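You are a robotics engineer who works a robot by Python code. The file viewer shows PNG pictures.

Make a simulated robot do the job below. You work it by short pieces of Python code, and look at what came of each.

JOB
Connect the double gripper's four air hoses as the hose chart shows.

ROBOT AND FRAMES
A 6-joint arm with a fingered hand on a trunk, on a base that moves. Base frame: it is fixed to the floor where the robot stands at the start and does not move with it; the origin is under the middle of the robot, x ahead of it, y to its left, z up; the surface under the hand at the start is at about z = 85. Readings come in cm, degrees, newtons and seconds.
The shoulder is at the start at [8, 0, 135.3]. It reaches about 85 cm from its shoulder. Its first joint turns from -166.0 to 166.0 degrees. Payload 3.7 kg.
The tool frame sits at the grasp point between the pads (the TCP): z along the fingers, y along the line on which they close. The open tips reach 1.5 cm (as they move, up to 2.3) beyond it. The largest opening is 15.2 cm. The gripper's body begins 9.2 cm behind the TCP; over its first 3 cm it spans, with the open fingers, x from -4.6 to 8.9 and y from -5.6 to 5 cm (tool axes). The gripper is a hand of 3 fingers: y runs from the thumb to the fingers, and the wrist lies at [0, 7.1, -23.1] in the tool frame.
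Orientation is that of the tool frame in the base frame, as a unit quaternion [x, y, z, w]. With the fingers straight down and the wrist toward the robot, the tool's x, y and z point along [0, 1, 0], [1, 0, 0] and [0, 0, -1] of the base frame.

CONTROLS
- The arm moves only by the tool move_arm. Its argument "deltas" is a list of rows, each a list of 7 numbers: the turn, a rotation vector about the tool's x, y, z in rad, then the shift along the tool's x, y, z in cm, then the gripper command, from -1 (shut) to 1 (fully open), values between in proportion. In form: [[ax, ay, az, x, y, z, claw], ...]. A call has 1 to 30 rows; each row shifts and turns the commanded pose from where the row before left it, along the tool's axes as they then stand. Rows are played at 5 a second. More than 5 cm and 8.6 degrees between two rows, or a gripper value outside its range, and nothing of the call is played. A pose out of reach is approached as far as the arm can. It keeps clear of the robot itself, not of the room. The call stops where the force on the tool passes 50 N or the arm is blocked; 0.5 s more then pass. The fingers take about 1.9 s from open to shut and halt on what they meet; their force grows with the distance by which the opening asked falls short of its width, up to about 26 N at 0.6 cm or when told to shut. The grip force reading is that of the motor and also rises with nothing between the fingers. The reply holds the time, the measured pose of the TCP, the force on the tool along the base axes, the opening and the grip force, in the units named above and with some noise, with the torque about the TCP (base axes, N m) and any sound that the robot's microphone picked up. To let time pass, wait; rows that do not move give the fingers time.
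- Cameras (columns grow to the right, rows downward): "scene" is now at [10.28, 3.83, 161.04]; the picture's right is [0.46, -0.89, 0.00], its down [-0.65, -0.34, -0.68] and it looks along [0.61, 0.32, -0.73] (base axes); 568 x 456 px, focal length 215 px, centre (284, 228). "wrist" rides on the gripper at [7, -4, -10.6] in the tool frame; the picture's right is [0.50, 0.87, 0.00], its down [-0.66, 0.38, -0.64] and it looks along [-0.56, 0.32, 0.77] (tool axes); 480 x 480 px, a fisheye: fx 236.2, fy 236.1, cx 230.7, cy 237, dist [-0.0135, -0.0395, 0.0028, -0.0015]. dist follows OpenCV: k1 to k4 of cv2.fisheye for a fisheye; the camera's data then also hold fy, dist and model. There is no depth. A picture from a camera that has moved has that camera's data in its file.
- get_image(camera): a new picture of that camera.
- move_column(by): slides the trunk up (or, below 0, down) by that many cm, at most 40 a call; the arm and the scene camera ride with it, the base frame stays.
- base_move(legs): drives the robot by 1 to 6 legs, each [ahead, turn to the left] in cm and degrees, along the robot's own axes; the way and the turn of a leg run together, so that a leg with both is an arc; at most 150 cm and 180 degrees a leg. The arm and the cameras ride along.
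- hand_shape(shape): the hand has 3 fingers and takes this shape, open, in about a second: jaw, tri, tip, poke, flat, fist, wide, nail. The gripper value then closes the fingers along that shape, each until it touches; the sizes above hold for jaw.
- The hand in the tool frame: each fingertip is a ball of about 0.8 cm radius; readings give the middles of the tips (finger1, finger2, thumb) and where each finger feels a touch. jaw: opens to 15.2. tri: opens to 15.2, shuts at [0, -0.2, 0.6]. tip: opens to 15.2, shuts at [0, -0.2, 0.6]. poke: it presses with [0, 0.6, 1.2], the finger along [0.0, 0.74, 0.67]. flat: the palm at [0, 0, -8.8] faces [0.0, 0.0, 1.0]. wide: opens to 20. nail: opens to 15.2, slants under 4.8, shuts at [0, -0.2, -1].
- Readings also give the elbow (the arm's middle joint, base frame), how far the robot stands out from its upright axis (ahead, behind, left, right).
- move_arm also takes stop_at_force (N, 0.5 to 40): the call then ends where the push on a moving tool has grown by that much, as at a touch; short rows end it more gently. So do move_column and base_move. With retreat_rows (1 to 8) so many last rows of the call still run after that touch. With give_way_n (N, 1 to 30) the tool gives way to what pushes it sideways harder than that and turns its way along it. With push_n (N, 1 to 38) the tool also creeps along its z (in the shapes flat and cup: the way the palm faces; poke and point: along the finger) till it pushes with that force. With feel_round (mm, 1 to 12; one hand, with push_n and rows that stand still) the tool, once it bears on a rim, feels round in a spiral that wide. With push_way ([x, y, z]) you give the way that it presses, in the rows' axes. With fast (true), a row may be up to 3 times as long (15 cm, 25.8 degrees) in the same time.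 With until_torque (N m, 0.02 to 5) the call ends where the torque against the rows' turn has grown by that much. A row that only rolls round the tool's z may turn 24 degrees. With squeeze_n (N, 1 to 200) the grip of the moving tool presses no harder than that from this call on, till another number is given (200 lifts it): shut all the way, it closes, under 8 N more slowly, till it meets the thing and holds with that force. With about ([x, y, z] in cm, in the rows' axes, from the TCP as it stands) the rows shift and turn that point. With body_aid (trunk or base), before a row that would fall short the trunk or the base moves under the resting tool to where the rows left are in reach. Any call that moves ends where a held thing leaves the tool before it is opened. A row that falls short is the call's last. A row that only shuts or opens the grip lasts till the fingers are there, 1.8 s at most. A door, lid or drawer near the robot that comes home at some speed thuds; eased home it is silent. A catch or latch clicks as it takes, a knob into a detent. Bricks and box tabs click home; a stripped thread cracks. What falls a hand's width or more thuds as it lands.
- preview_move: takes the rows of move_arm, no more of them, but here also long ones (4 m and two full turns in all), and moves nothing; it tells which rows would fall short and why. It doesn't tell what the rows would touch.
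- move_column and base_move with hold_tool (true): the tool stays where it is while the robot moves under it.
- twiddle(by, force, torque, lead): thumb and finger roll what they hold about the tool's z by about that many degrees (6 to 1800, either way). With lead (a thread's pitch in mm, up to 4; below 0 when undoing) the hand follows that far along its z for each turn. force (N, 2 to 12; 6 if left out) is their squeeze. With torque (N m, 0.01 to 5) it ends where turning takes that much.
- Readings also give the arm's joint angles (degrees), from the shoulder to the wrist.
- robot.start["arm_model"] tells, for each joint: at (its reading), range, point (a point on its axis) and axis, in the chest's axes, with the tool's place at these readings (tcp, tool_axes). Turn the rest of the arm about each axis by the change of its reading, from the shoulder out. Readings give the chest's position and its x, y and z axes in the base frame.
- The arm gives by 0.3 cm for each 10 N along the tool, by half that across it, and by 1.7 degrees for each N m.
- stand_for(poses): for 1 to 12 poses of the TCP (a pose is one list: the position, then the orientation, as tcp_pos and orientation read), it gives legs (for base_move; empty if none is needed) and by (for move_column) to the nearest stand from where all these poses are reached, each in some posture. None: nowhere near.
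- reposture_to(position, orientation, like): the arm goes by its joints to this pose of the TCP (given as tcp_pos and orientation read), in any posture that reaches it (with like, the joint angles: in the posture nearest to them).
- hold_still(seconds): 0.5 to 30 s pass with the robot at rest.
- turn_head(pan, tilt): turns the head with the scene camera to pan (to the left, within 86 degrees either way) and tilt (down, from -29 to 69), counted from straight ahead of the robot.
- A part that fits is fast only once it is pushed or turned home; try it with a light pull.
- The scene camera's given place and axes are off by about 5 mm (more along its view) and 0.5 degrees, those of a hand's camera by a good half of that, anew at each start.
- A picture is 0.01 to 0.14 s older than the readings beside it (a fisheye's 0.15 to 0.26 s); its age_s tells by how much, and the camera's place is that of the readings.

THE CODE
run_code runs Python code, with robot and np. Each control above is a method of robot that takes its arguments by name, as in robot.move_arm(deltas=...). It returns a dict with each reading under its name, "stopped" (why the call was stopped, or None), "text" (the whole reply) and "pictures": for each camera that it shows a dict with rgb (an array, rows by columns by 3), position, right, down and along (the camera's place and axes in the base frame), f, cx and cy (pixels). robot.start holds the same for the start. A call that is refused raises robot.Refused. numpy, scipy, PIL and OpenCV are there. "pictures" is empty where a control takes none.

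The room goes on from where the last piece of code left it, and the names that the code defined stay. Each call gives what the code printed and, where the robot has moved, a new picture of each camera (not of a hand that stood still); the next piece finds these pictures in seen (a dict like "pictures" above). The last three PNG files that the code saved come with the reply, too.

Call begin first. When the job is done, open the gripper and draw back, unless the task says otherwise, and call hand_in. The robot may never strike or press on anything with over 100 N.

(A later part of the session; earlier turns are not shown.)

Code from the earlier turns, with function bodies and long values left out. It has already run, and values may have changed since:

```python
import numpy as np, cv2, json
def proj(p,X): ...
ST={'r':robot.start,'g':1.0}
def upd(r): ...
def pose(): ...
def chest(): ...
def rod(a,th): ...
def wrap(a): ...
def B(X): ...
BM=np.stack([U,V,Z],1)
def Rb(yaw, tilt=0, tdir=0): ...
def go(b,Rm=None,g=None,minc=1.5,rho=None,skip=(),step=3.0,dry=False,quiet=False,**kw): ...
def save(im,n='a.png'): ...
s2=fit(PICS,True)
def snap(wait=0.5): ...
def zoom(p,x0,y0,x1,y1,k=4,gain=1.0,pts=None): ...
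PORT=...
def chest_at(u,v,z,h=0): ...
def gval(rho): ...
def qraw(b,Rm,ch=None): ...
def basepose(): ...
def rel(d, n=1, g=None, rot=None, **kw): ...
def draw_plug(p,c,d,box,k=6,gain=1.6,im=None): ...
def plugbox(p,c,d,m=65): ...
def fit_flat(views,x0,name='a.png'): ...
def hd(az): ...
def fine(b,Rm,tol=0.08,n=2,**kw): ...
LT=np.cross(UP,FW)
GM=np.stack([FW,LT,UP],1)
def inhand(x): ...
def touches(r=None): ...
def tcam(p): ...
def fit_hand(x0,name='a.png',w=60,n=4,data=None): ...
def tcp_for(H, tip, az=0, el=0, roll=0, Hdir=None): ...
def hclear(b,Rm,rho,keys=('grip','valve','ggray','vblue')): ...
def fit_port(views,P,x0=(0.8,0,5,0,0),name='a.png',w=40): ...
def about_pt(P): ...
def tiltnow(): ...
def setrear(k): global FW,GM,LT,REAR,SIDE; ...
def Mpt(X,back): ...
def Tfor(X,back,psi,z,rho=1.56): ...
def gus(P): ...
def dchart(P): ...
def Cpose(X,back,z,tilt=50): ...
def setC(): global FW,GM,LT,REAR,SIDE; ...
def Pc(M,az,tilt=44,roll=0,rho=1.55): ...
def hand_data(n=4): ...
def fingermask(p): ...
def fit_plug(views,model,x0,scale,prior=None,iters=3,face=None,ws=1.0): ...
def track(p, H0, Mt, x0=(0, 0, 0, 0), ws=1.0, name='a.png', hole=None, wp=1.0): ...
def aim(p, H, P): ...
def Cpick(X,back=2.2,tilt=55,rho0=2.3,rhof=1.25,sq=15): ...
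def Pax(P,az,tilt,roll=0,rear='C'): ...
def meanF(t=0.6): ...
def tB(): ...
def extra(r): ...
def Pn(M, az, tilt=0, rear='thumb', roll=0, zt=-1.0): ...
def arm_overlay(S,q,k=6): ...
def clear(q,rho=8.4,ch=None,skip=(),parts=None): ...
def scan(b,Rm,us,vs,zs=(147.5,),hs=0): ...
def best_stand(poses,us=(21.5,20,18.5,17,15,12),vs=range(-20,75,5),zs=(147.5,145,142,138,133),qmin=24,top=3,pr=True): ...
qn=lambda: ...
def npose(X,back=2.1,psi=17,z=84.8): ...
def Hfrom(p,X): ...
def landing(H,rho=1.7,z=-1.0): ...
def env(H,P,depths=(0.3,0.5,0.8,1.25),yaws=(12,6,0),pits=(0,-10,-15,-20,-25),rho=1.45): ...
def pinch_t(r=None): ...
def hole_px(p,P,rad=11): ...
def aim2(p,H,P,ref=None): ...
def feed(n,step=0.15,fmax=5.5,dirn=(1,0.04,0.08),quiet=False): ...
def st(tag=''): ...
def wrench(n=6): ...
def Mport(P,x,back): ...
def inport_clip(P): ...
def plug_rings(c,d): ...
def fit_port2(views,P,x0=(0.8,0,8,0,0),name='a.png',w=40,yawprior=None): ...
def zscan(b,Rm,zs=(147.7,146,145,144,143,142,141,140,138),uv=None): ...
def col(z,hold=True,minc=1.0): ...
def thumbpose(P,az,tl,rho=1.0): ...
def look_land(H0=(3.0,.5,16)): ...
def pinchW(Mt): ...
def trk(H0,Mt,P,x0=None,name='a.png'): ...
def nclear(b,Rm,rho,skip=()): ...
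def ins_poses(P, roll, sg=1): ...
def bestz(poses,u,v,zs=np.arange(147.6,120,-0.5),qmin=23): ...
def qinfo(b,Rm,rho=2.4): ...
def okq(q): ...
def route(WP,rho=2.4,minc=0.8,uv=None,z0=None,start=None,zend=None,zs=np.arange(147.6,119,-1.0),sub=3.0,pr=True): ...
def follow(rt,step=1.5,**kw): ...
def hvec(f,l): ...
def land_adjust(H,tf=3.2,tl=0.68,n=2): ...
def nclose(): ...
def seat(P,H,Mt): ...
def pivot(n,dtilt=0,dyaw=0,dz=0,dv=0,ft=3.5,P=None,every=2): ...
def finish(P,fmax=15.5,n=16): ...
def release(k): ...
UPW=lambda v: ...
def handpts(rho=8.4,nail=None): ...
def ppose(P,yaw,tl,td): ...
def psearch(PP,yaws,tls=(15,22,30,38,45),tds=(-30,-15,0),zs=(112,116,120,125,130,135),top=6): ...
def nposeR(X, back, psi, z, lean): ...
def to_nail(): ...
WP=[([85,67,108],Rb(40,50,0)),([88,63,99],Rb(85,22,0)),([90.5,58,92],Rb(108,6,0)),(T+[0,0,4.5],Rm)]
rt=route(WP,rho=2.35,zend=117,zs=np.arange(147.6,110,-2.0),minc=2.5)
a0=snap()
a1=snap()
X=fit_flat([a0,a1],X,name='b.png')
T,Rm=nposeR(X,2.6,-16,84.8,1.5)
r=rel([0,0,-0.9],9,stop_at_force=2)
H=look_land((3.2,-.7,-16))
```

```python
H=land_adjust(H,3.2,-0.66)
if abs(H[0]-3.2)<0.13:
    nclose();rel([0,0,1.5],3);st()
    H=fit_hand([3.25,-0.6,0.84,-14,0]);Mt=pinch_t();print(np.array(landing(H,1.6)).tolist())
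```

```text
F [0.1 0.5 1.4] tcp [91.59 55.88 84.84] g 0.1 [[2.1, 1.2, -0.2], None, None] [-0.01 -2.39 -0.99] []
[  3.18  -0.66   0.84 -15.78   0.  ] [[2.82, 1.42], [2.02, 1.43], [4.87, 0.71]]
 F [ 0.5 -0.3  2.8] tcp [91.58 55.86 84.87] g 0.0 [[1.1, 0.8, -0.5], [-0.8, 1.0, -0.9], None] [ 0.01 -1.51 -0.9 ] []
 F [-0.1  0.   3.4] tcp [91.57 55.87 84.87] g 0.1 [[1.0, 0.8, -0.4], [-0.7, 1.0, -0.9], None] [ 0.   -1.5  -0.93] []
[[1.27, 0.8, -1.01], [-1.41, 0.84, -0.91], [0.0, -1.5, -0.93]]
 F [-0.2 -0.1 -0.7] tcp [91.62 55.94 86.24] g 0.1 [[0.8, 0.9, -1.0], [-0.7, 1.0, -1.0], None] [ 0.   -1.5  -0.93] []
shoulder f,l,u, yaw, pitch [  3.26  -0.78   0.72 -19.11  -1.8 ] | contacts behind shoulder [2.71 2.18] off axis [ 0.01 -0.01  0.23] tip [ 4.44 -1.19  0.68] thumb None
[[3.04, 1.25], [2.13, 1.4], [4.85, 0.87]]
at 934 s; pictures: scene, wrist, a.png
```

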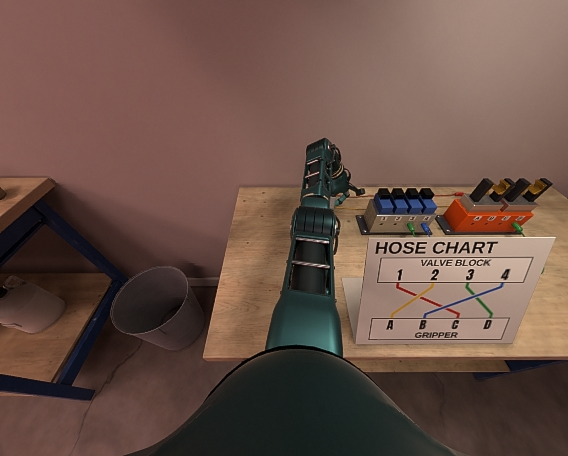

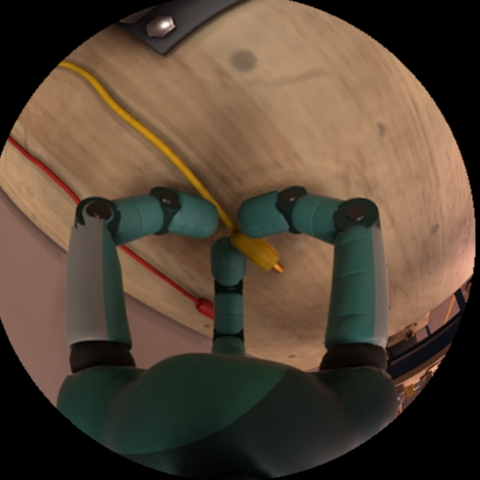

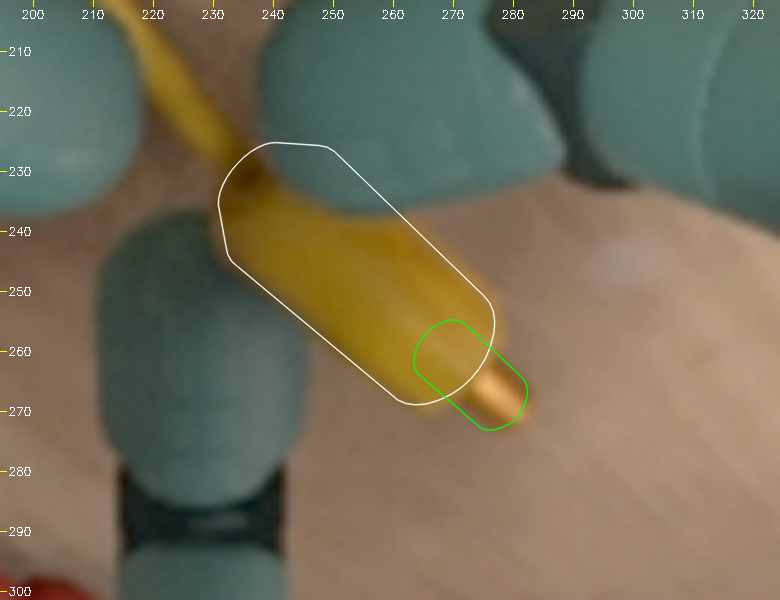

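```python
def hold_check(u,v,h=0,rev=True,tool=None,z=None,rho=1.55,frm=None):
    u0,v0,h0=frm or basepose();d=np.hypot(u-u0,v-v0);an=np.degrees(np.arctan2(v-v0,u-u0))
    if rev: an=wrap(an+180);d=-d
    z=z or chest()[0][2];b,Rm=tool if tool else (B(pose()[0]),pose()[1].as_matrix());o=[]
    for ch in [chest_at(u0,v0,z,t_) for t_ in np.linspace(h0,an,5)]+[chest_at(u0+(u-u0)*t_,v0+(v-v0)*t_,z,an) for t_ in np.linspace(0,1,5)]+[chest_at(u,v,z,t_) for t_ in np.linspace(an,h,5)]:
        q=qraw(b,Rm,ch);o.append(None if q is None else (int(q[3]),int(q[5]),clear(q,rho,ch,parts=('fore','upper','wrist','flange','palm','cam'))[0][0]))
    print(o);ok=all(x is not None and x[0]>=26 and x[1]>=-113 and x[2]>=2 for x in o)
    return ok,[[0,float(wrap(an-h0))],[float(d),0],[0,float(wrap(h-an))]]
P2=np.array(PORT['2'])
for k in ('2','1'):
  for roll in (-12,-16):
    IP=ins_poses(PORT[k],roll,-1);print(k,roll,[(hclear(b,Rm,1.5)[0],nclear(b,Rm,1.5)[0]) for b,Rm in IP],[(u,v,bestz(IP,u,v,qmin=28)) for u in (20.5,21.5) for v in (35,40,45,50)])
for tool in (([73,62,95],Rb(0,28,0)),([74,60,94],Rb(5,27,0))):
    for rev in (True,False): print(hold_check(21,42,0,rev,tool,147.6))
WP=[([88,66,90],Rb(100,5,0)),([75,76,95],Rb(50,22,0)),([58,83,98],Rb(10,42,10)),([68,70,99],Rb(0,40,0)),([73,62,95],Rb(0,28,0))]
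rt=route(WP,rho=1.55,zend=147.6,zs=np.arange(147.6,110,-2.0),minc=2.5)
```

```text
2 -12 [(0.47, 0.33), (1.07, 0.55), (0.48, 0.51)] [(20.5, 35, (147.1, 0.9, [30, 57, 52])), (20.5, 40, (147.6, 0.9, [32, 57, 53])), (20.5, 45, (147.6, 0.9, [32, 57, 53])), (20.5, 50, (147.1, 0.9, [31, 56, 51])), (21.5, 35, (147.6, 0.8, [36, 59, 55])), (21.5, 40, (147.6, 0.6, [40, 61, 57])), (21.5, 45, (147.6, 0.6, [40, 61, 57])), (21.5, 50, (147.6, 0.8, [36, 58, 54]))]
2 -16 [(0.47, 0.43), (1.07, 0.77), (0.49, 0.74)] [(20.5, 35, (146.6, 0.4, [28, 56, 52])), (20.5, 40, (147.6, 0.7, [28, 56, 51])), (20.5, 45, (147.6, 0.7, [29, 56, 52])), (20.5, 50, (147.1, 0.6, [30, 56, 51])), (21.5, 35, (147.6, 0.7, [31, 57, 53])), (21.5, 40, (147.6, 0.4, [37, 60, 56])), (21.5, 45, (147.6, 0.3, [38, 60, 56])), (21.5, 50, (147.6, 0.5, [35, 58, 54]))]
1 -12 [(0.47, 4.5), (1.07, 4.51), (0.48, 4.45)] [(20.5, 35, (146.1, 0.8, [29, 57, 52])), (20.5, 40, (147.1, 0.9, [31, 57, 53])), (20.5, 45, (147.6, 0.9, [32, 57, 53])), (20.5, 50, (147.6, 0.9, [32, 57, 52])), (21.5, 35, (147.1, 1.0, [31, 57, 53])), (21.5, 40, (147.6, 0.8, [37, 60, 55])), (21.5, 45, (147.6, 0.6, [40, 61, 57])), (21.5, 50, (147.6, 0.6, [40, 60, 57]))]
1 -16 [(0.47, 4.68), (1.07, 4.7), (0.49, 4.62)] [(20.5, 35, (145.1, 0.1, [29, 57, 52])), (20.5, 40, (146.6, 0.4, [29, 57, 52])), (20.5, 45, (147.6, 0.7, [28, 56, 51])), (20.5, 50, (147.6, 0.7, [29, 56, 52])), (21.5, 35, (146.6, 0.6, [28, 56, 51])), (21.5, 40, (147.6, 0.6, [32, 58, 53])), (21.5, 45, (147.6, 0.4, [37, 60, 56])), (21.5, 50, (147.6, 0.4, [38, 60, 56]))]
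[(85, -114, 4.4), (82, -113, 4.4), (74, -110, 4.4), (64, -106, 4.4), (51, -100, 4.4), (51, -100, 4.4), (60, -104, 4.4), (63, -106, 4.4), (62, -105, 4.4), (56, -102, 4.4), (56, -102, 4.4), (67, -107, 4.4), (73, -109, 4.4), (75, -110, 4.4), (73, -109, 4.4)]
(False, [[0, 88.68530133137648], [-29.988518508355142, 0], [0, -88.35789540010262]])
[(85, -114, 4.4), (85, -115, 4.4), (82, -113, 4.4), (74, -111, 4.4), (63, -106, 4.4), (63, -106, 4.4), (61, -105, 4.4), (54, -102, 4.4), (39, -93, 4.4), None, None, (33, -90, 4.4), (54, -100, 4.4), (66, -105, 4.4), (73, -109, 4.4)]
(False, [[0, -91.31469866862354], [29.988518508355142, 0], [0, 91.64210459989738]])
[(79, -111, 4.5), (74, -108, 4.5), (66, -105, 4.5), (54, -99, 4.5), (36, -91, 4.5), (36, -91, 4.5), (49, -98, 4.5), (55, -102, 4.5), (54, -102, 4.5), (48, -99, 4.5), (48, -99, 4.5), (61, -105, 4.5), (68, -108, 4.5), (70, -109, 4.2), (68, -108, 4.3)]
(True, [[0, 88.68530133137648], [-29.988518508355142, 0], [0, -88.35789540010262]])
[(79, -111, 4.5), (79, -111, 4.5), (75, -110, 4.5), (67, -107, 4.5), (55, -102, 4.5), (55, -102, 4.5), (54, -102, 4.5), (46, -98, 4.5), (26, -88, 4.5), None, None, (18, -83, 4.5), (48, -99, 4.5), (61, -105, 4.5), (68, -108, 4.3)]
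(False, [[0, -91.31469866862354], [29.988518508355142, 0], [0, 91.64210459989738]])
no route
[([92.0, 56.0, 86.0], np.float64(3.5), [111.6, 117.6]), ([91.0, 58.0, 87.0], np.float64(6.3), [111.6, 125.6]), ([90.0, 61.0, 88.0], np.float64(9.1), [111.6, 129.6]), ([89.0, 63.0, 89.0], np.float64(11.5), [111.6, 133.6]), ([88.0, 66.0, 90.0], np.float64(12.8), [111.6, 137.6]), ([86.0, 68.0, 91.0], np.float64(13.5), [117.6, 141.6]), ([84.0, 69.0, 92.0], np.float64(13.9), [125.6, 147.6]), ([82.0, 71.0, 92.0], np.float64(14.2), [133.6, 147.6]), ([79.0, 73.0, 93.0], np.float64(14.5), [137.6, 147.6]), ([77.0, 74.0, 94.0], np.float64(14.8), [143.6, 147.6]), ([75.0, 76.0, 95.0], np.float64(15.1), [147.6, 147.6]), ([73.0, 77.0, 95.0], np.float64(-99.0), None), ([70.0, 78.0, 96.0], np.float64(-99.0), None), ([68.0, 79.0, 96.0], np.float64(-99.0), None), ([65.0, 80.0, 97.0], np.float64(-99.0), None), ([63.0, 81.0, 97.0], np.float64(-99.0), None), ([60.0, 82.0, 98.0], np.float64(16.0), [147.6, 147.6]), ([58.0, 83.0, 98.0], np.float64(16.3), [145.6, 147.6]), ([60.0, 81.0, 98.0], np.float64(16.5), [147.6, 147.6]), ([61.0, 79.0, 98.0], np.float64(16.7), [147.6, 147.6]), ([63.0, 76.0, 98.0], np.float64(14.9), [147.6, 147.6]), ([65.0, 74.0, 99.0], np.float64(12.8), [147.6, 147.6]), ([66.0, 72.0, 99.0], np.float64(-99.0), None), ([68.0, 70.0, 99.0], np.float64(-99.0), None), ([69.0, 68.0, 98.0], np.float64(-99.0), None), ([70.0, 66.0, 97.0], np.float64(-99.0), None), ([72.0, 64.0, 96.0], np.float64(-99.0), None), ([73.0, 62.0, 95.0], np.float64(-99.0), None)]
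at 934 s; pictures: none, as the robot has not moved
```

```python
WP=[([88,66,90],Rb(100,5,0)),([75,76,95],Rb(50,30,0)),([58,83,98],Rb(10,50,15)),([68,70,98],Rb(0,45,0)),([74,60,94],Rb(5,28,0))]
rt=route(WP[:3],rho=1.55,zend=147.6,zs=np.arange(147.6,110,-2.0),minc=2.5)
follow(rt,step=1.5);st();s1=robot.get_image(camera='scene')['pictures']['scene']
rt=route(WP[3:],rho=1.55,zend=147.6,zs=np.arange(147.6,110,-2.0),minc=2.5)
save(zoom(s1,180,200,480,400,4,1.3))
```

```text
route ok; trunk [(3, 133.6), (4, 137.6), (5, 143.6), (6, 147.6)] min arm room 3.5 hand room (3.52, 'vblue') (9, None)
column 133.49 clear 9.4 None [88.6  63.31 89.03] [1.5, 54.5, 0.0, 33.1, -39.6, -76.3, -96.8]
column 137.73 clear 11.9 None [88.16 65.85 90.03] [-1.3, 54.5, 0.0, 25.7, -41.6, -72.9, -87.3]
column 143.68 clear 12.9 None [85.87 67.78 90.75] [-2.8, 47.0, 0.0, 30.3, -41.0, -73.5, -75.4]
column 147.41 clear 13.5 None [83.63 69.3  91.7 ] [-4.4, 39.7, 0.0, 38.8, -38.7, -77.2, -66.5]
at [58.07 83.16 98.26] [-25.1, -20.9, 0.0, 127.4, 1.4, -95.9, 13.7] chest 147.42 [array([ 0.7 ,  0.86, -0.94]), array([-0.63,  0.88, -0.95]), None]
 F [ 0.3  0.3 -0. ] tcp [58.06 83.19 98.23] g 0.0 [[0.6, 0.8, -1.0], [-0.7, 0.9, -1.0], None] [-0.05 -1.36 -0.88] []
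route ok; trunk [(11, 147.6)] min arm room 3.8 hand room (9.79, 'foot') (9, None)
at 952 s; pictures: scene, wrist, a.png
```

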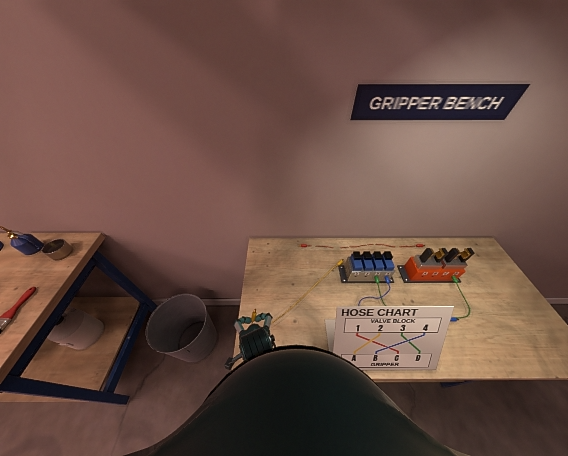

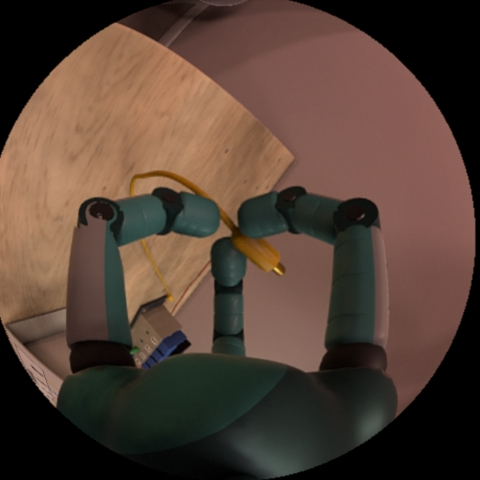

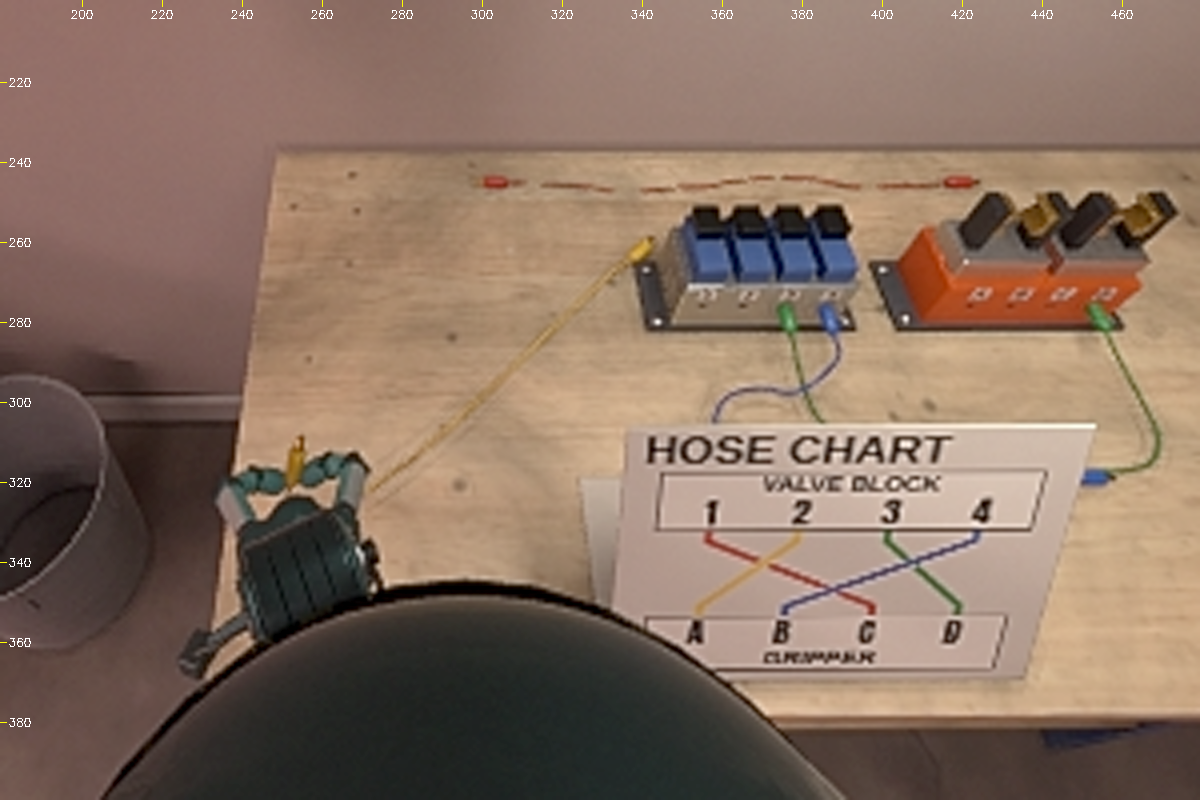

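```python
for w in (([53,87,101],Rb(12,54,20)),([52,88,103],Rb(15,57,25)),([54,89,105],Rb(15,58,25))): qinfo(*w,1.55)
rt=route([([53,88,103],Rb(15,57,25))],rho=1.55,zs=np.arange(147.4,140,-2.0),minc=2.5)
follow(rt,step=1.0);st();s1=robot.get_image(camera='scene')['pictures']['scene']
rt=route([([62,80,101],Rb(5,52,10))]+WP[3:],rho=1.55,zs=np.arange(147.4,140,-2.0),minc=2.5)
follow(rt,step=1.2);st();s2=robot.get_image(camera='scene')['pictures']['scene']
save(np.hstack([zoom(s,220,220,420,380,4,1.3) for s in (s1,s2)]))
```

```text
[ 53  87 101] ([-43, -27, 135, -1, -93, 28], [(12.7, 'table', 'fing'), (24.3, 'chart', 'fing')])
[ 52  88 103] ([-44, -30, 139, 0, -91, 26], [(14.4, 'table', 'fing'), (25.4, 'chart', 'fing')])
[ 54  89 105] ([-42, -25, 140, 1, -96, 24], [(16.3, 'table', 'fing'), (26.2, 'chart', 'fing')])
route ok; trunk [] min arm room 15.4 hand room (26.72, 'foot') (9, None)
clock: 953.1
tcp_pos: [20.39, 99.5, 98.67]
orientation: [0.426, 0.797, 0.395, 0.165]
force: [-0.4, -0.6, -0.5]
moment: [0.02, 0.0, 0.0]
opening: 1.26
grip_force: 0.1
shape: nail
fingertips: [[1.32, 0.64, -0.94], [-1.32, 0.74, -0.86], [0.04, -1.51, -1.08]]
touch: [[0.71, 0.85, -0.98], [-0.65, 0.87, -1.07], -]
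joint angles: [-26.8, -21.7, 0.0, 128.7, 1.5, -95.8, 14.4]
elbow: [-6.36, 70.82, 114.33]
out of reach, approached as far as the arm can: row 2 (row 2: the arm would meet the robot's body; short by 0.8 cm and 1.0 degrees)
joints allow a turn about the tool's z of: [0.0, -170.0]
trunk travel left (down, up): [-83.7, 0.3]
robot x, y, heading: [-7.55, 75.26, 22.8]
stands out: [37.8, 26.8, 30.4, 30.4]
chest position: [-7.81, 74.83, 147.42]
chest axes: [[0.9239, 0.3826, -0.0002], [-0.3826, 0.9239, -0.0001], [0.0002, 0.0002, 1.0]]
head pan, tilt: [0.0, 47.9]
Traceback (most recent call last):
  File "code161", line 4, in <module>
    follow(rt,step=1.0);st();s1=robot.get_image(camera='scene')['pictures']['scene']
    ~~~~~~^^^^^^^^^^^^^
  File "code137", line 46, in follow
    if r['stopped'] or 'out of reach' in r['text']: print(r['text']);raise RuntimeError('stopped')
                                                                     ^^^^^^^^^^^^^^^^^^^^^^^^^^^^^
RuntimeError: stopped
at 953 s; pictures: scene, wrist
```

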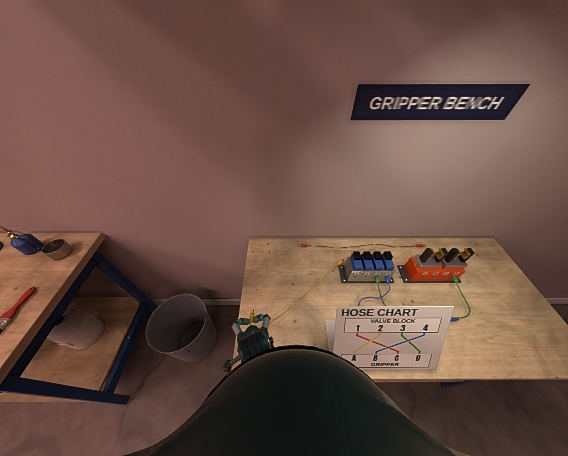

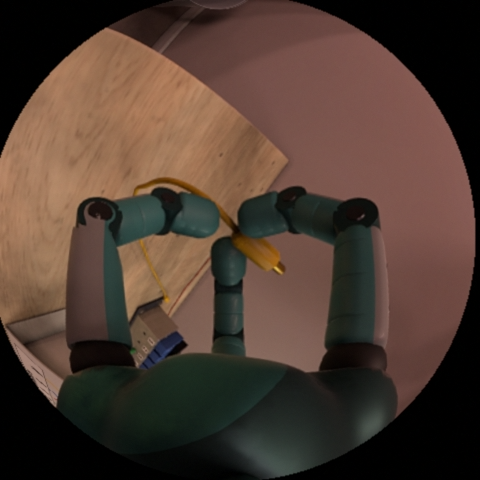

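```python
W1=[([63,86,104],Rb(12,55,15)),([65,88,113],Rb(12,66,15))]
for w in W1: qinfo(*w,1.55)
rt=route(W1,rho=1.55,zs=np.arange(147.4,140,-2.0),minc=2.5)
follow(rt,step=1.0);st();s1=robot.get_image(camera='scene')['pictures']['scene']
rt=route([([67,78,104],Rb(5,56,10))]+WP[3:],rho=1.55,zs=np.arange(147.4,140,-2.0),minc=2.5)
follow(rt,step=1.2);st();s2=robot.get_image(camera='scene')['pictures']['scene']
save(np.hstack([zoom(s,220,220,420,380,4,1.3) for s in (s1,s2)]))
```

```text
[ 63  86 104] ([-28, -11, 130, -1, -104, 14], [(15.5, 'table', 'fing'), (22.9, 'chart', 'palm')])
[ 65  88 113] ([-32, -6, 141, -6, -109, 16], [(23.3, 'table', 'fing'), (25.7, 'chart', 'palm')])
route ok; trunk [] min arm room 15.8 hand room (27.4, 'foot') (9, None)
at [ 64.98  87.98 113.04] [-32.2, -6.9, 0.0, 140.7, -5.8, -107.8, 15.8] chest 147.42 [array([ 0.69,  0.91, -1.01]), array([-0.65,  0.94, -0.91]), None]
 F [-0.2  0.1 -0.4] tcp [ 64.98  87.98 113.03] g 0.0 [[0.8, 0.9, -1.0], [-0.7, 0.8, -1.0], None] [ 0.04 -1.51 -1.08] []
route ok; trunk [] min arm room 3.8 hand room (9.79, 'foot') (9, None)
at [73.97 59.83 94.06] [16.0, 19.6, 0.0, 80.7, -6.8, -110.8, -22.4] chest 147.42 [array([ 0.79,  0.93, -1.  ]), array([-0.71,  0.91, -1.05]), None]
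 F [-0.1 -0.5 -0.4] tcp [73.93 59.87 94.08] g 0.1 [[0.7, 0.9, -1.0], [-0.8, 0.9, -1.0], None] [-0.06 -1.5  -1.09] []
at 968 s; pictures: scene, wrist, a.png
```

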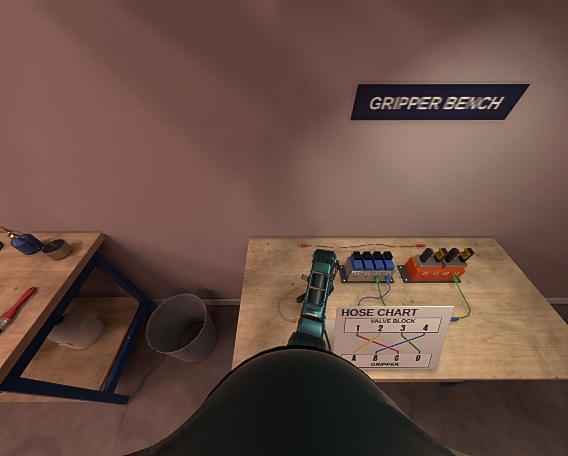

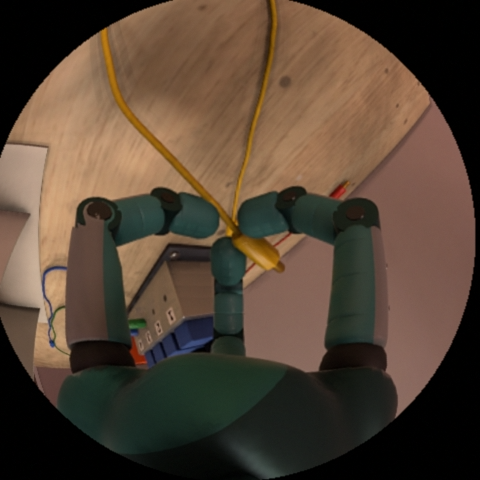

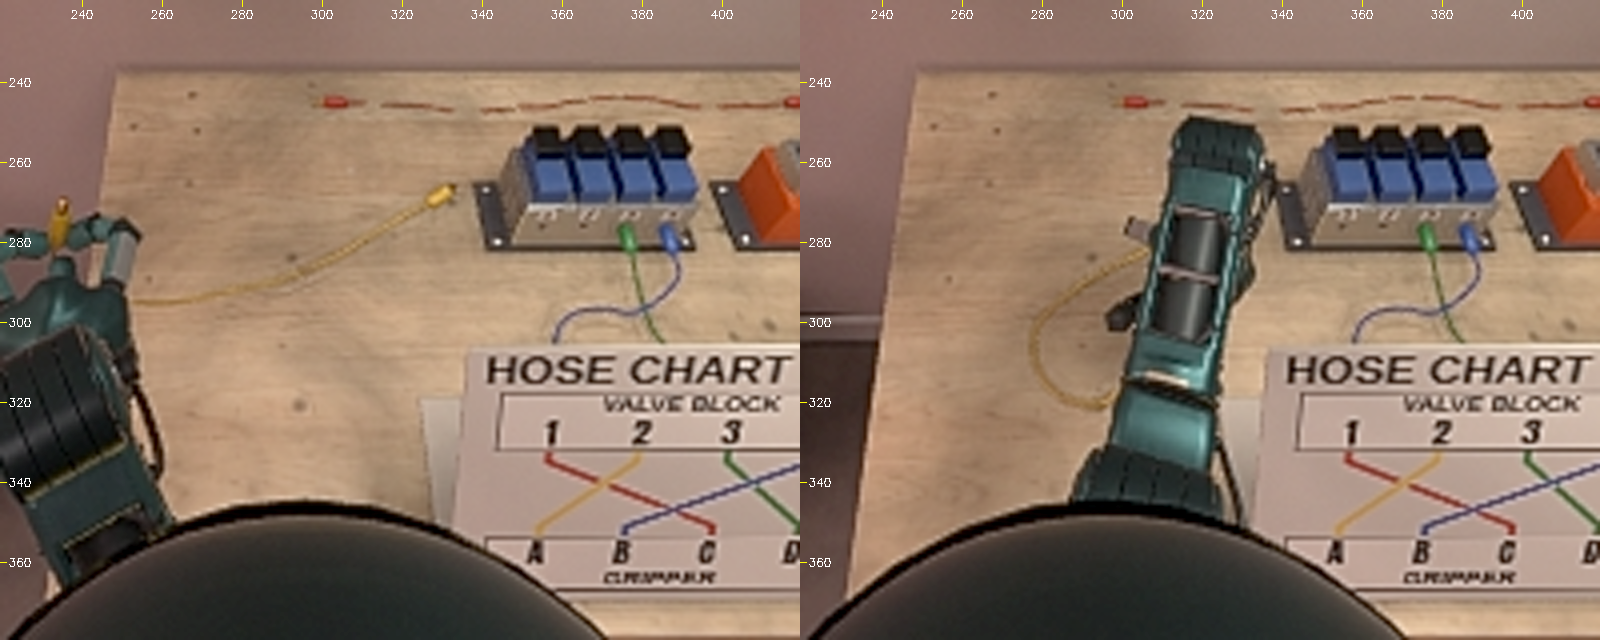

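```python
def hold_drive(u,v,h=0,rev=True,rho=1.55):
    ok,legs=hold_check(u,v,h,rev,rho=rho)
    if not ok: raise RuntimeError('not ok')
    p0=B(pose()[0]);r=upd(robot.base_move(legs=legs,hold_tool=True))
    print(r['stopped'],np.round(basepose(),1),'tool moved',np.round(B(pose()[0])-p0,2),r['joint angles'],chest()[0][2],extra(r),touches())
hold_drive(20.4,42)
```

```text
[(80, -110, 4.2), (76, -108, 4.2), (68, -105, 4.2), (57, -100, 4.2), (40, -92, 4.2), (40, -92, 4.2), (52, -99, 4.2), (56, -102, 4.2), (55, -102, 4.3), (49, -99, 4.3), (49, -99, 4.3), (61, -104, 4.2), (68, -108, 4.2), (71, -108, 4.2), (69, -108, 4.2)]
None [19.9 42.3 -0.3] tool moved [-0.3   1.01  0.03] [-25.3, 27.8, 0.0, 67.2, 2.0, -107.0, 20.5] 147.32 [] [array([ 0.51,  0.97, -0.91]), array([-0.71,  0.91, -0.99]), None]
at 1006 s; pictures: scene, wrist
```

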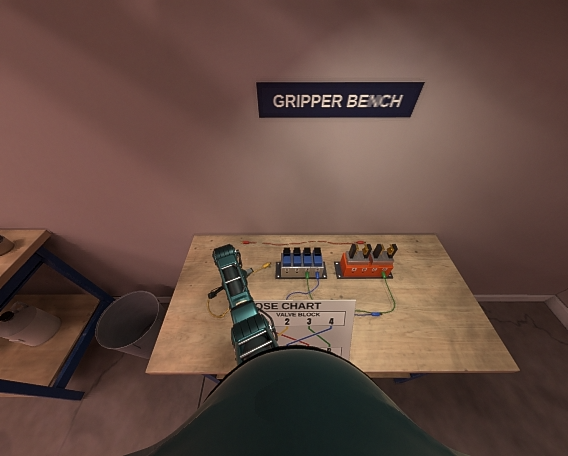

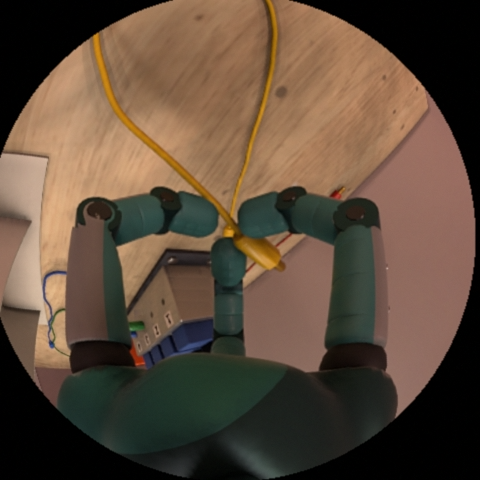

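```python
h0=basepose()[2];ST['roll']=-12;ST['P']=P2
bz=bestz(ins_poses(P2,-12,-1),*basepose()[:2],zs=np.arange(147.6,140,-0.2),qmin=28);print(bz)
b,Rm=tcp_for(H,P2+[-1.8,0,0],roll=-12,Hdir=(-11,-14));print(b)
WP=[([73.8,52,92.5],Rb(5,21,0)),([73.7,b[1]+1,92],rod(BM@hd(0),np.radians(-8))@Rb(8,18,0)),(b,Rm)]
rt=route(WP,rho=1.55,zend=round(bz[0]-0.1,1),zs=np.arange(147.6,135,-0.5))
follow(rt,step=1.2);st()
a=snap();H1=track(a,H,Mt,hole=P2);off=aim2(a,H1,P2)
```

```text
(147.2, 0.9, [29, 56, 52])
[73.16 37.36 88.26]
route ok; trunk [(8, 147.1)] min arm room 1.8 hand room (2.29, 'valve') (0.89, '3')
column 147.32 clear 2.7 None [73.66 41.13 92.01] [-3.5, 27.8, 0.0, 63.3, -10.3, -112.8, -4.2]
at [73.23 37.3  88.27] [-0.6, 33.8, 0.0, 43.3, -15.6, -103.0, -7.9] chest 147.32 [array([ 0.59,  0.88, -0.88]), array([-0.8 ,  0.92, -0.85]), None]
 F [-0.3  0.6 -0.2] tcp [73.21 37.3  88.27] g 0.1 [[0.6, 0.9, -1.0], [-0.6, 0.9, -1.0], None] [-0.06 -1.5  -1.09] []
dyaw, dpitch, slide, rise [ 0.68 -5.29  0.25 -0.1 ] H [  3.48  -0.82   0.37 -18.43  -7.08]
tip [77.79 37.25 89.64] dir [-6.12  7.73] hole [79.25 37.38 89.99] (array([294.24, 274.18]), np.int64(83)) offset [1.46 0.13 0.35]
at 1013 s; pictures: scene, wrist, a.png
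```

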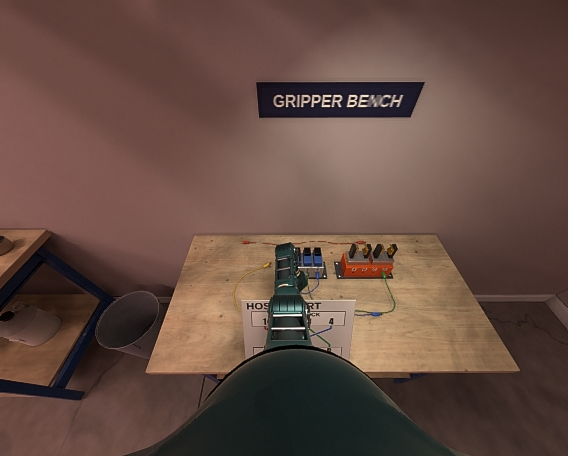

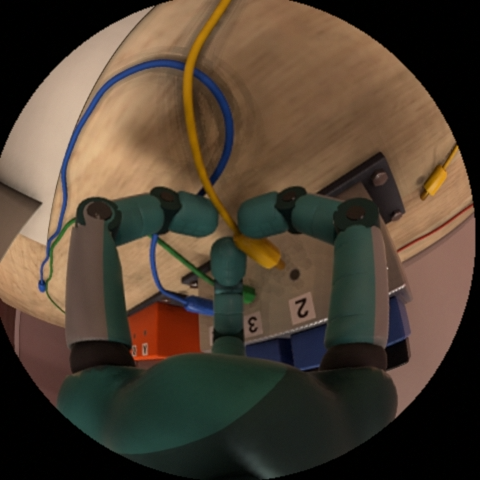

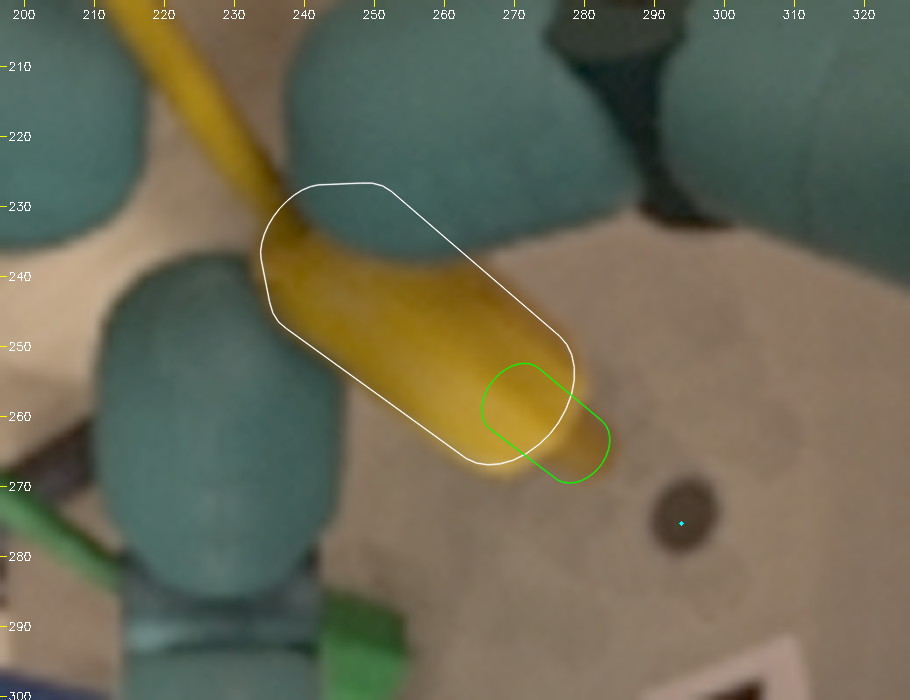

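```python
def track(p,H0,Mt,x0=(0,0,0,0),ws=1.0,name='a.png',hole=None,wp=1.0,wsl=4.0):
    c0,d0=inhand(H0);s0=(Mt-c0)@d0;M0=c0+s0*d0
    def m(x):
        d=inhand([0,0,0,H0[3]+x[0],H0[4]+x[1]])[1];up=np.cross(d0,LT)
        return M0+up*x[3]+d*(x[2]-s0),d
    x=fit_plug([tcam(p)],m,x0,[2,2,.1,.1],prior=lambda x:np.repeat([x[3]*1.5,x[1]*0.01*wp,x[0]*0.003,x[2]*wsl],30),iters=4,ws=ws)
    c,d=m(x);cg,dg=GM.T@c,GM.T@d;Hn=np.array([*cg,np.degrees(np.arctan2(dg[1],dg[0])),np.degrees(np.arcsin(dg[2]))])
    print('dyaw, dpitch, slide, rise',x,'H',Hn)
    if name:
        bx=plugbox(tcam(p),c,d);im=zoom(p,*bx,7,1.6,pts=None if hole is None else proj(p,BM@hole));save(draw_plug(tcam(p),c,d,bx,7,im=im),name)
    return Hn
print(Mt,H)
H1=track(a,H,Mt,hole=P2);off=aim2(a,H1,P2)
save(draw_plug(tcam(ST['hd'][0]),*inhand(H),(200,190,330,300),7),'b.png')
```

```text
[ 0.01  0.95 -0.99] [  3.26  -0.78   0.72 -19.11  -1.8 ]
dyaw, dpitch, slide, rise [ 1.73 -4.63  0.16 -0.05] H [  3.42  -0.75   0.45 -17.39  -6.42]
tip [77.7  37.34 89.7 ] dir [-5.    8.24] hole [79.25 37.38 89.99] (array([294.24, 274.18]), np.int64(83)) offset [1.55 0.04 0.29]
at 1013 s; pictures: a.png, b.png
```

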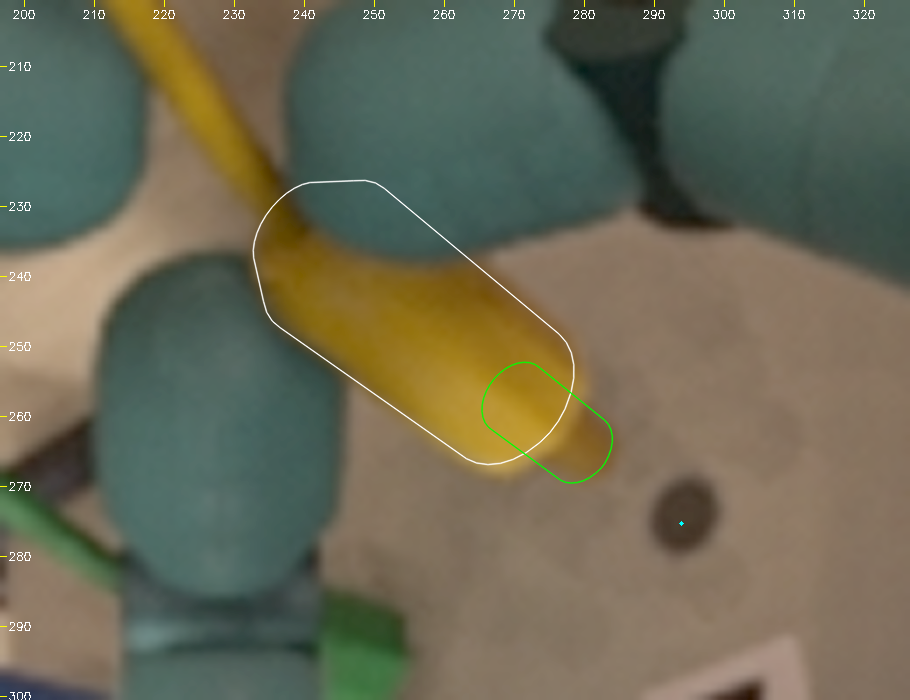

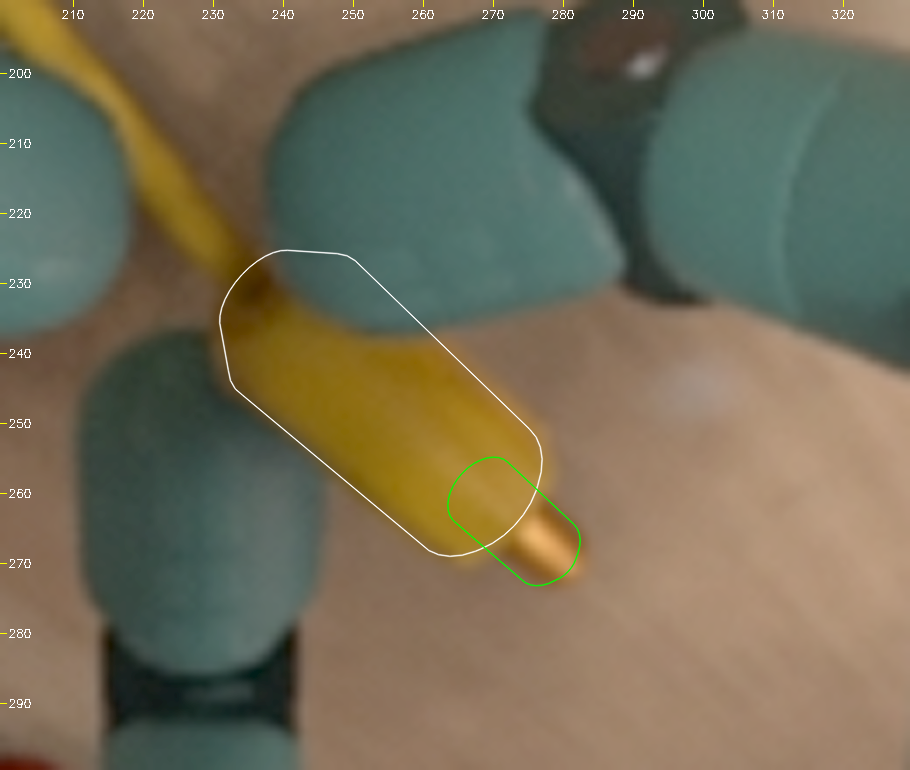

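```python
H=H1.copy();Mt=pinch_t();print(ST['r']['fingertips'])
seat(P2,H,Mt)
```

```text
[[1.33, 0.71, -0.97], [-1.27, 0.81, -0.99], [-0.06, -1.5, -1.09]]
dyaw, dpitch, slide, rise [-0.43 -0.29  0.05 -0.02] H [  3.45  -0.78   0.41 -17.82  -6.72]
tip [77.74 37.3  89.68] dir [-5.46  8.01] hole [79.25 37.38 89.99] (array([294.27, 274.07]), np.int64(83)) offset [1.51 0.08 0.31]
dyaw, dpitch, slide, rise [-2.04 -0.15  0.08 -0.04] H [  3.45  -0.87   0.4  -19.42  -6.57]
tip [78.57 37.38 90.03] dir [-7.    8.38] hole [79.25 37.41 90.01] (array([285.05, 268.32]), np.int64(73)) offset [ 0.68  0.02 -0.02]
 F [ 0.   0.  -0.2] tcp [74.63 37.61 88.73] g 0.1 [[0.6, 1.0, -0.9], [-0.7, 1.0, -0.8], None] [-0.06 -1.5  -1.09] []
0.15 F [ 0.1 -0.3 -0.3] M [-0.02 -0.01  0.01] u 74.68 [[0.7, 0.9, -1.0], [-0.7, 0.9, -1.0], None] []
0.30 F [-0.6 -0.2 -0.4] M [-0.01  0.02  0.  ] u 74.89 [[0.6, 0.9, -1.0], [-0.8, 1.0, -1.0], None] []
0.45 F [-0.6 -0.   0.1] M [ 0.01 -0.03  0.  ] u 75.05 [[0.6, 0.9, -1.0], [-0.7, 1.1, -0.9], None] []
0.60 F [-2.4  0.4 -0.4] M [-0.04 -0.01  0.01] u 75.03 [[0.7, 0.8, -1.0], [-0.7, 0.9, -1.0], None] []
0.75 F [-4.2  0.  -0.2] M [-0.03 -0.09  0.01] u 75.05 [[0.7, 1.0, -1.0], [-0.7, 0.9, -0.9], None] []
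force
   in hand yaw -21.8 pitch -6.0 slide 0.01 rise -0.20 | depth 0.29 dv -0.13 dz 0.01 | plug yaw -9.2 pitch 9.2 | room 0.44
at 1024 s; pictures: scene, wrist, a.png
```

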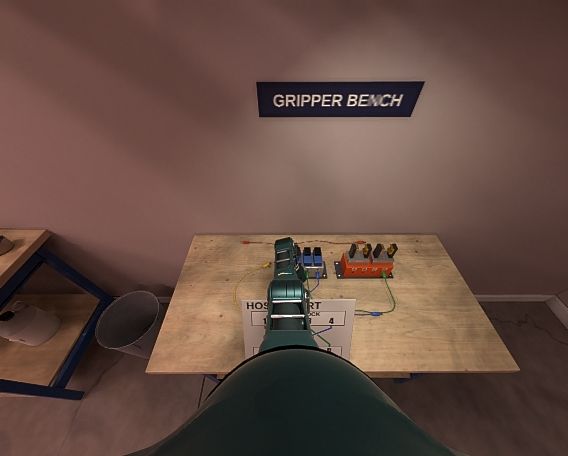

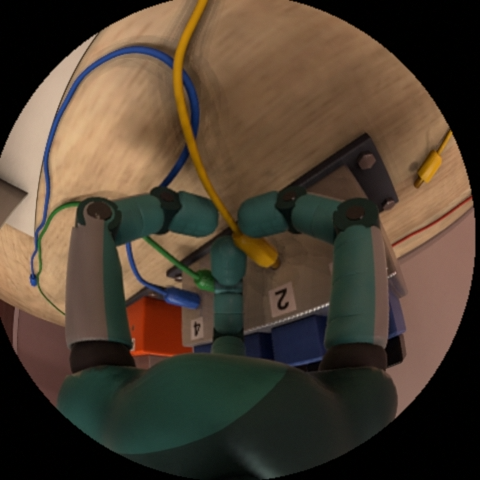

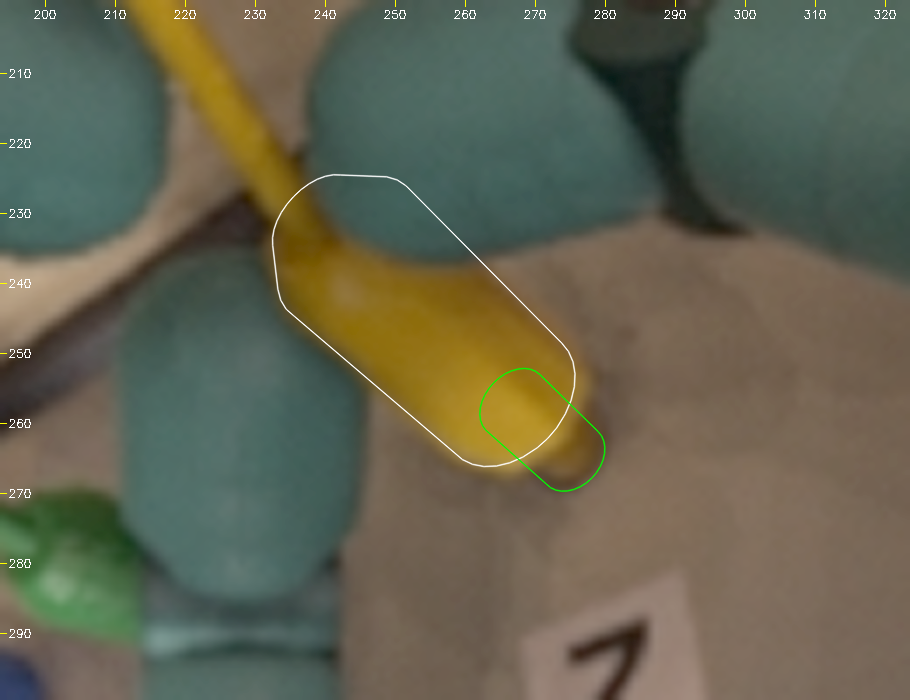

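```python
def poff(P,n=3):
    o=[]
    for i in range(n): upd(robot.hold_still(seconds=0.5));o.append(pinchW(Mt))
    return np.mean(o,0)-np.array(P)
Ph=P2+[0,0.05,-0.05]
o=poff(Ph);print(o)
n=int(np.ceil(np.hypot(o[1],o[2])/0.13));ok=pivot(n,dv=-o[1]/n,dz=-(o[2]+0.12)/n,ft=3.2,every=3)
print(poff(Ph))
if ok: ok=pivot(3,dtilt=2.5,dz=0.02,every=3,ft=3.2)
print(poff(Ph))
```

```text
[-3.61  0.41 -0.18]
0[] F [-3.6  0.1 -0.3] tcp [75.07 37.5  88.7 ] g 0.0 [[0.6, 0.9, -1.0], [-0.7, 1.0, -0.9], None] [-0.06 -1.5  -1.09] []
1[] F [-3.9  1.  -0.5] tcp [75.16 37.51 88.7 ] g 0.1 [[0.7, 1.0, -0.9], [-0.8, 1.0, -1.0], None] [-0.06 -1.5  -1.09] []
2[] F [-3.3  0.  -0.6] tcp [75.15 37.3  88.8 ] g 0.1 [[0.6, 0.9, -1.0], [-0.7, 1.0, -0.9], None] [-0.06 -1.5  -1.09] []
   in hand yaw -18.1 pitch -7.6 slide -0.05 rise -0.05 | depth 0.32 dv -0.04 dz 0.02 | plug yaw -5.8 pitch 7.1 | room 0.37
3[] F [-2.7  0.4 -0.4] tcp [75.02 37.18 88.63] g 0.0 [[0.7, 0.9, -1.1], [-0.8, 0.9, -1.0], None] [-0.06 -1.5  -1.09] []
   in hand yaw -16.3 pitch -7.9 slide -0.03 rise -0.07 | depth 0.31 dv -0.05 dz -0.09 | plug yaw -4.0 pitch 6.5 | room 0.45
[-0.4, 39.9, 0.0, 32.9, -15.4, -98.9, -6.9] (4.2, 'chart', 'fore') neighbour (0.33, '3', 13)
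[-3.64  0.09 -0.24]
0[] F [-2.7  0.5 -0.2] tcp [75.25 37.18 88.71] g 0.1 [[0.7, 0.9, -0.9], [-0.6, 0.9, -0.9], None] [-0.06 -1.5  -1.09] []
1[] F [-2.8  0.4 -0.3] tcp [75.32 37.16 88.79] g 0.1 [[0.7, 0.9, -0.9], [-0.7, 0.9, -1.0], None] [-0.06 -1.5  -1.09] []
2[] F [-3.   0.6 -0.4] tcp [75.42 37.13 88.81] g 0.1 [[0.7, 0.9, -0.9], [-0.7, 0.9, -1.0], None] [-0.06 -1.5  -1.09] []
   in hand yaw -15.2 pitch -15.4 slide -0.07 rise -0.08 | depth 0.48 dv 0.09 dz 0.10 | plug yaw -2.4 pitch 6.4 | room 0.77
[-0.5, 30.3, 0.0, 51.0, -16.4, -99.6, -8.6] (1.4, 'chart', 'fore') neighbour (0.63, '3', 13)
[-3.41  0.07 -0.01]
at 1037 s; pictures: scene, wrist, a.png
```

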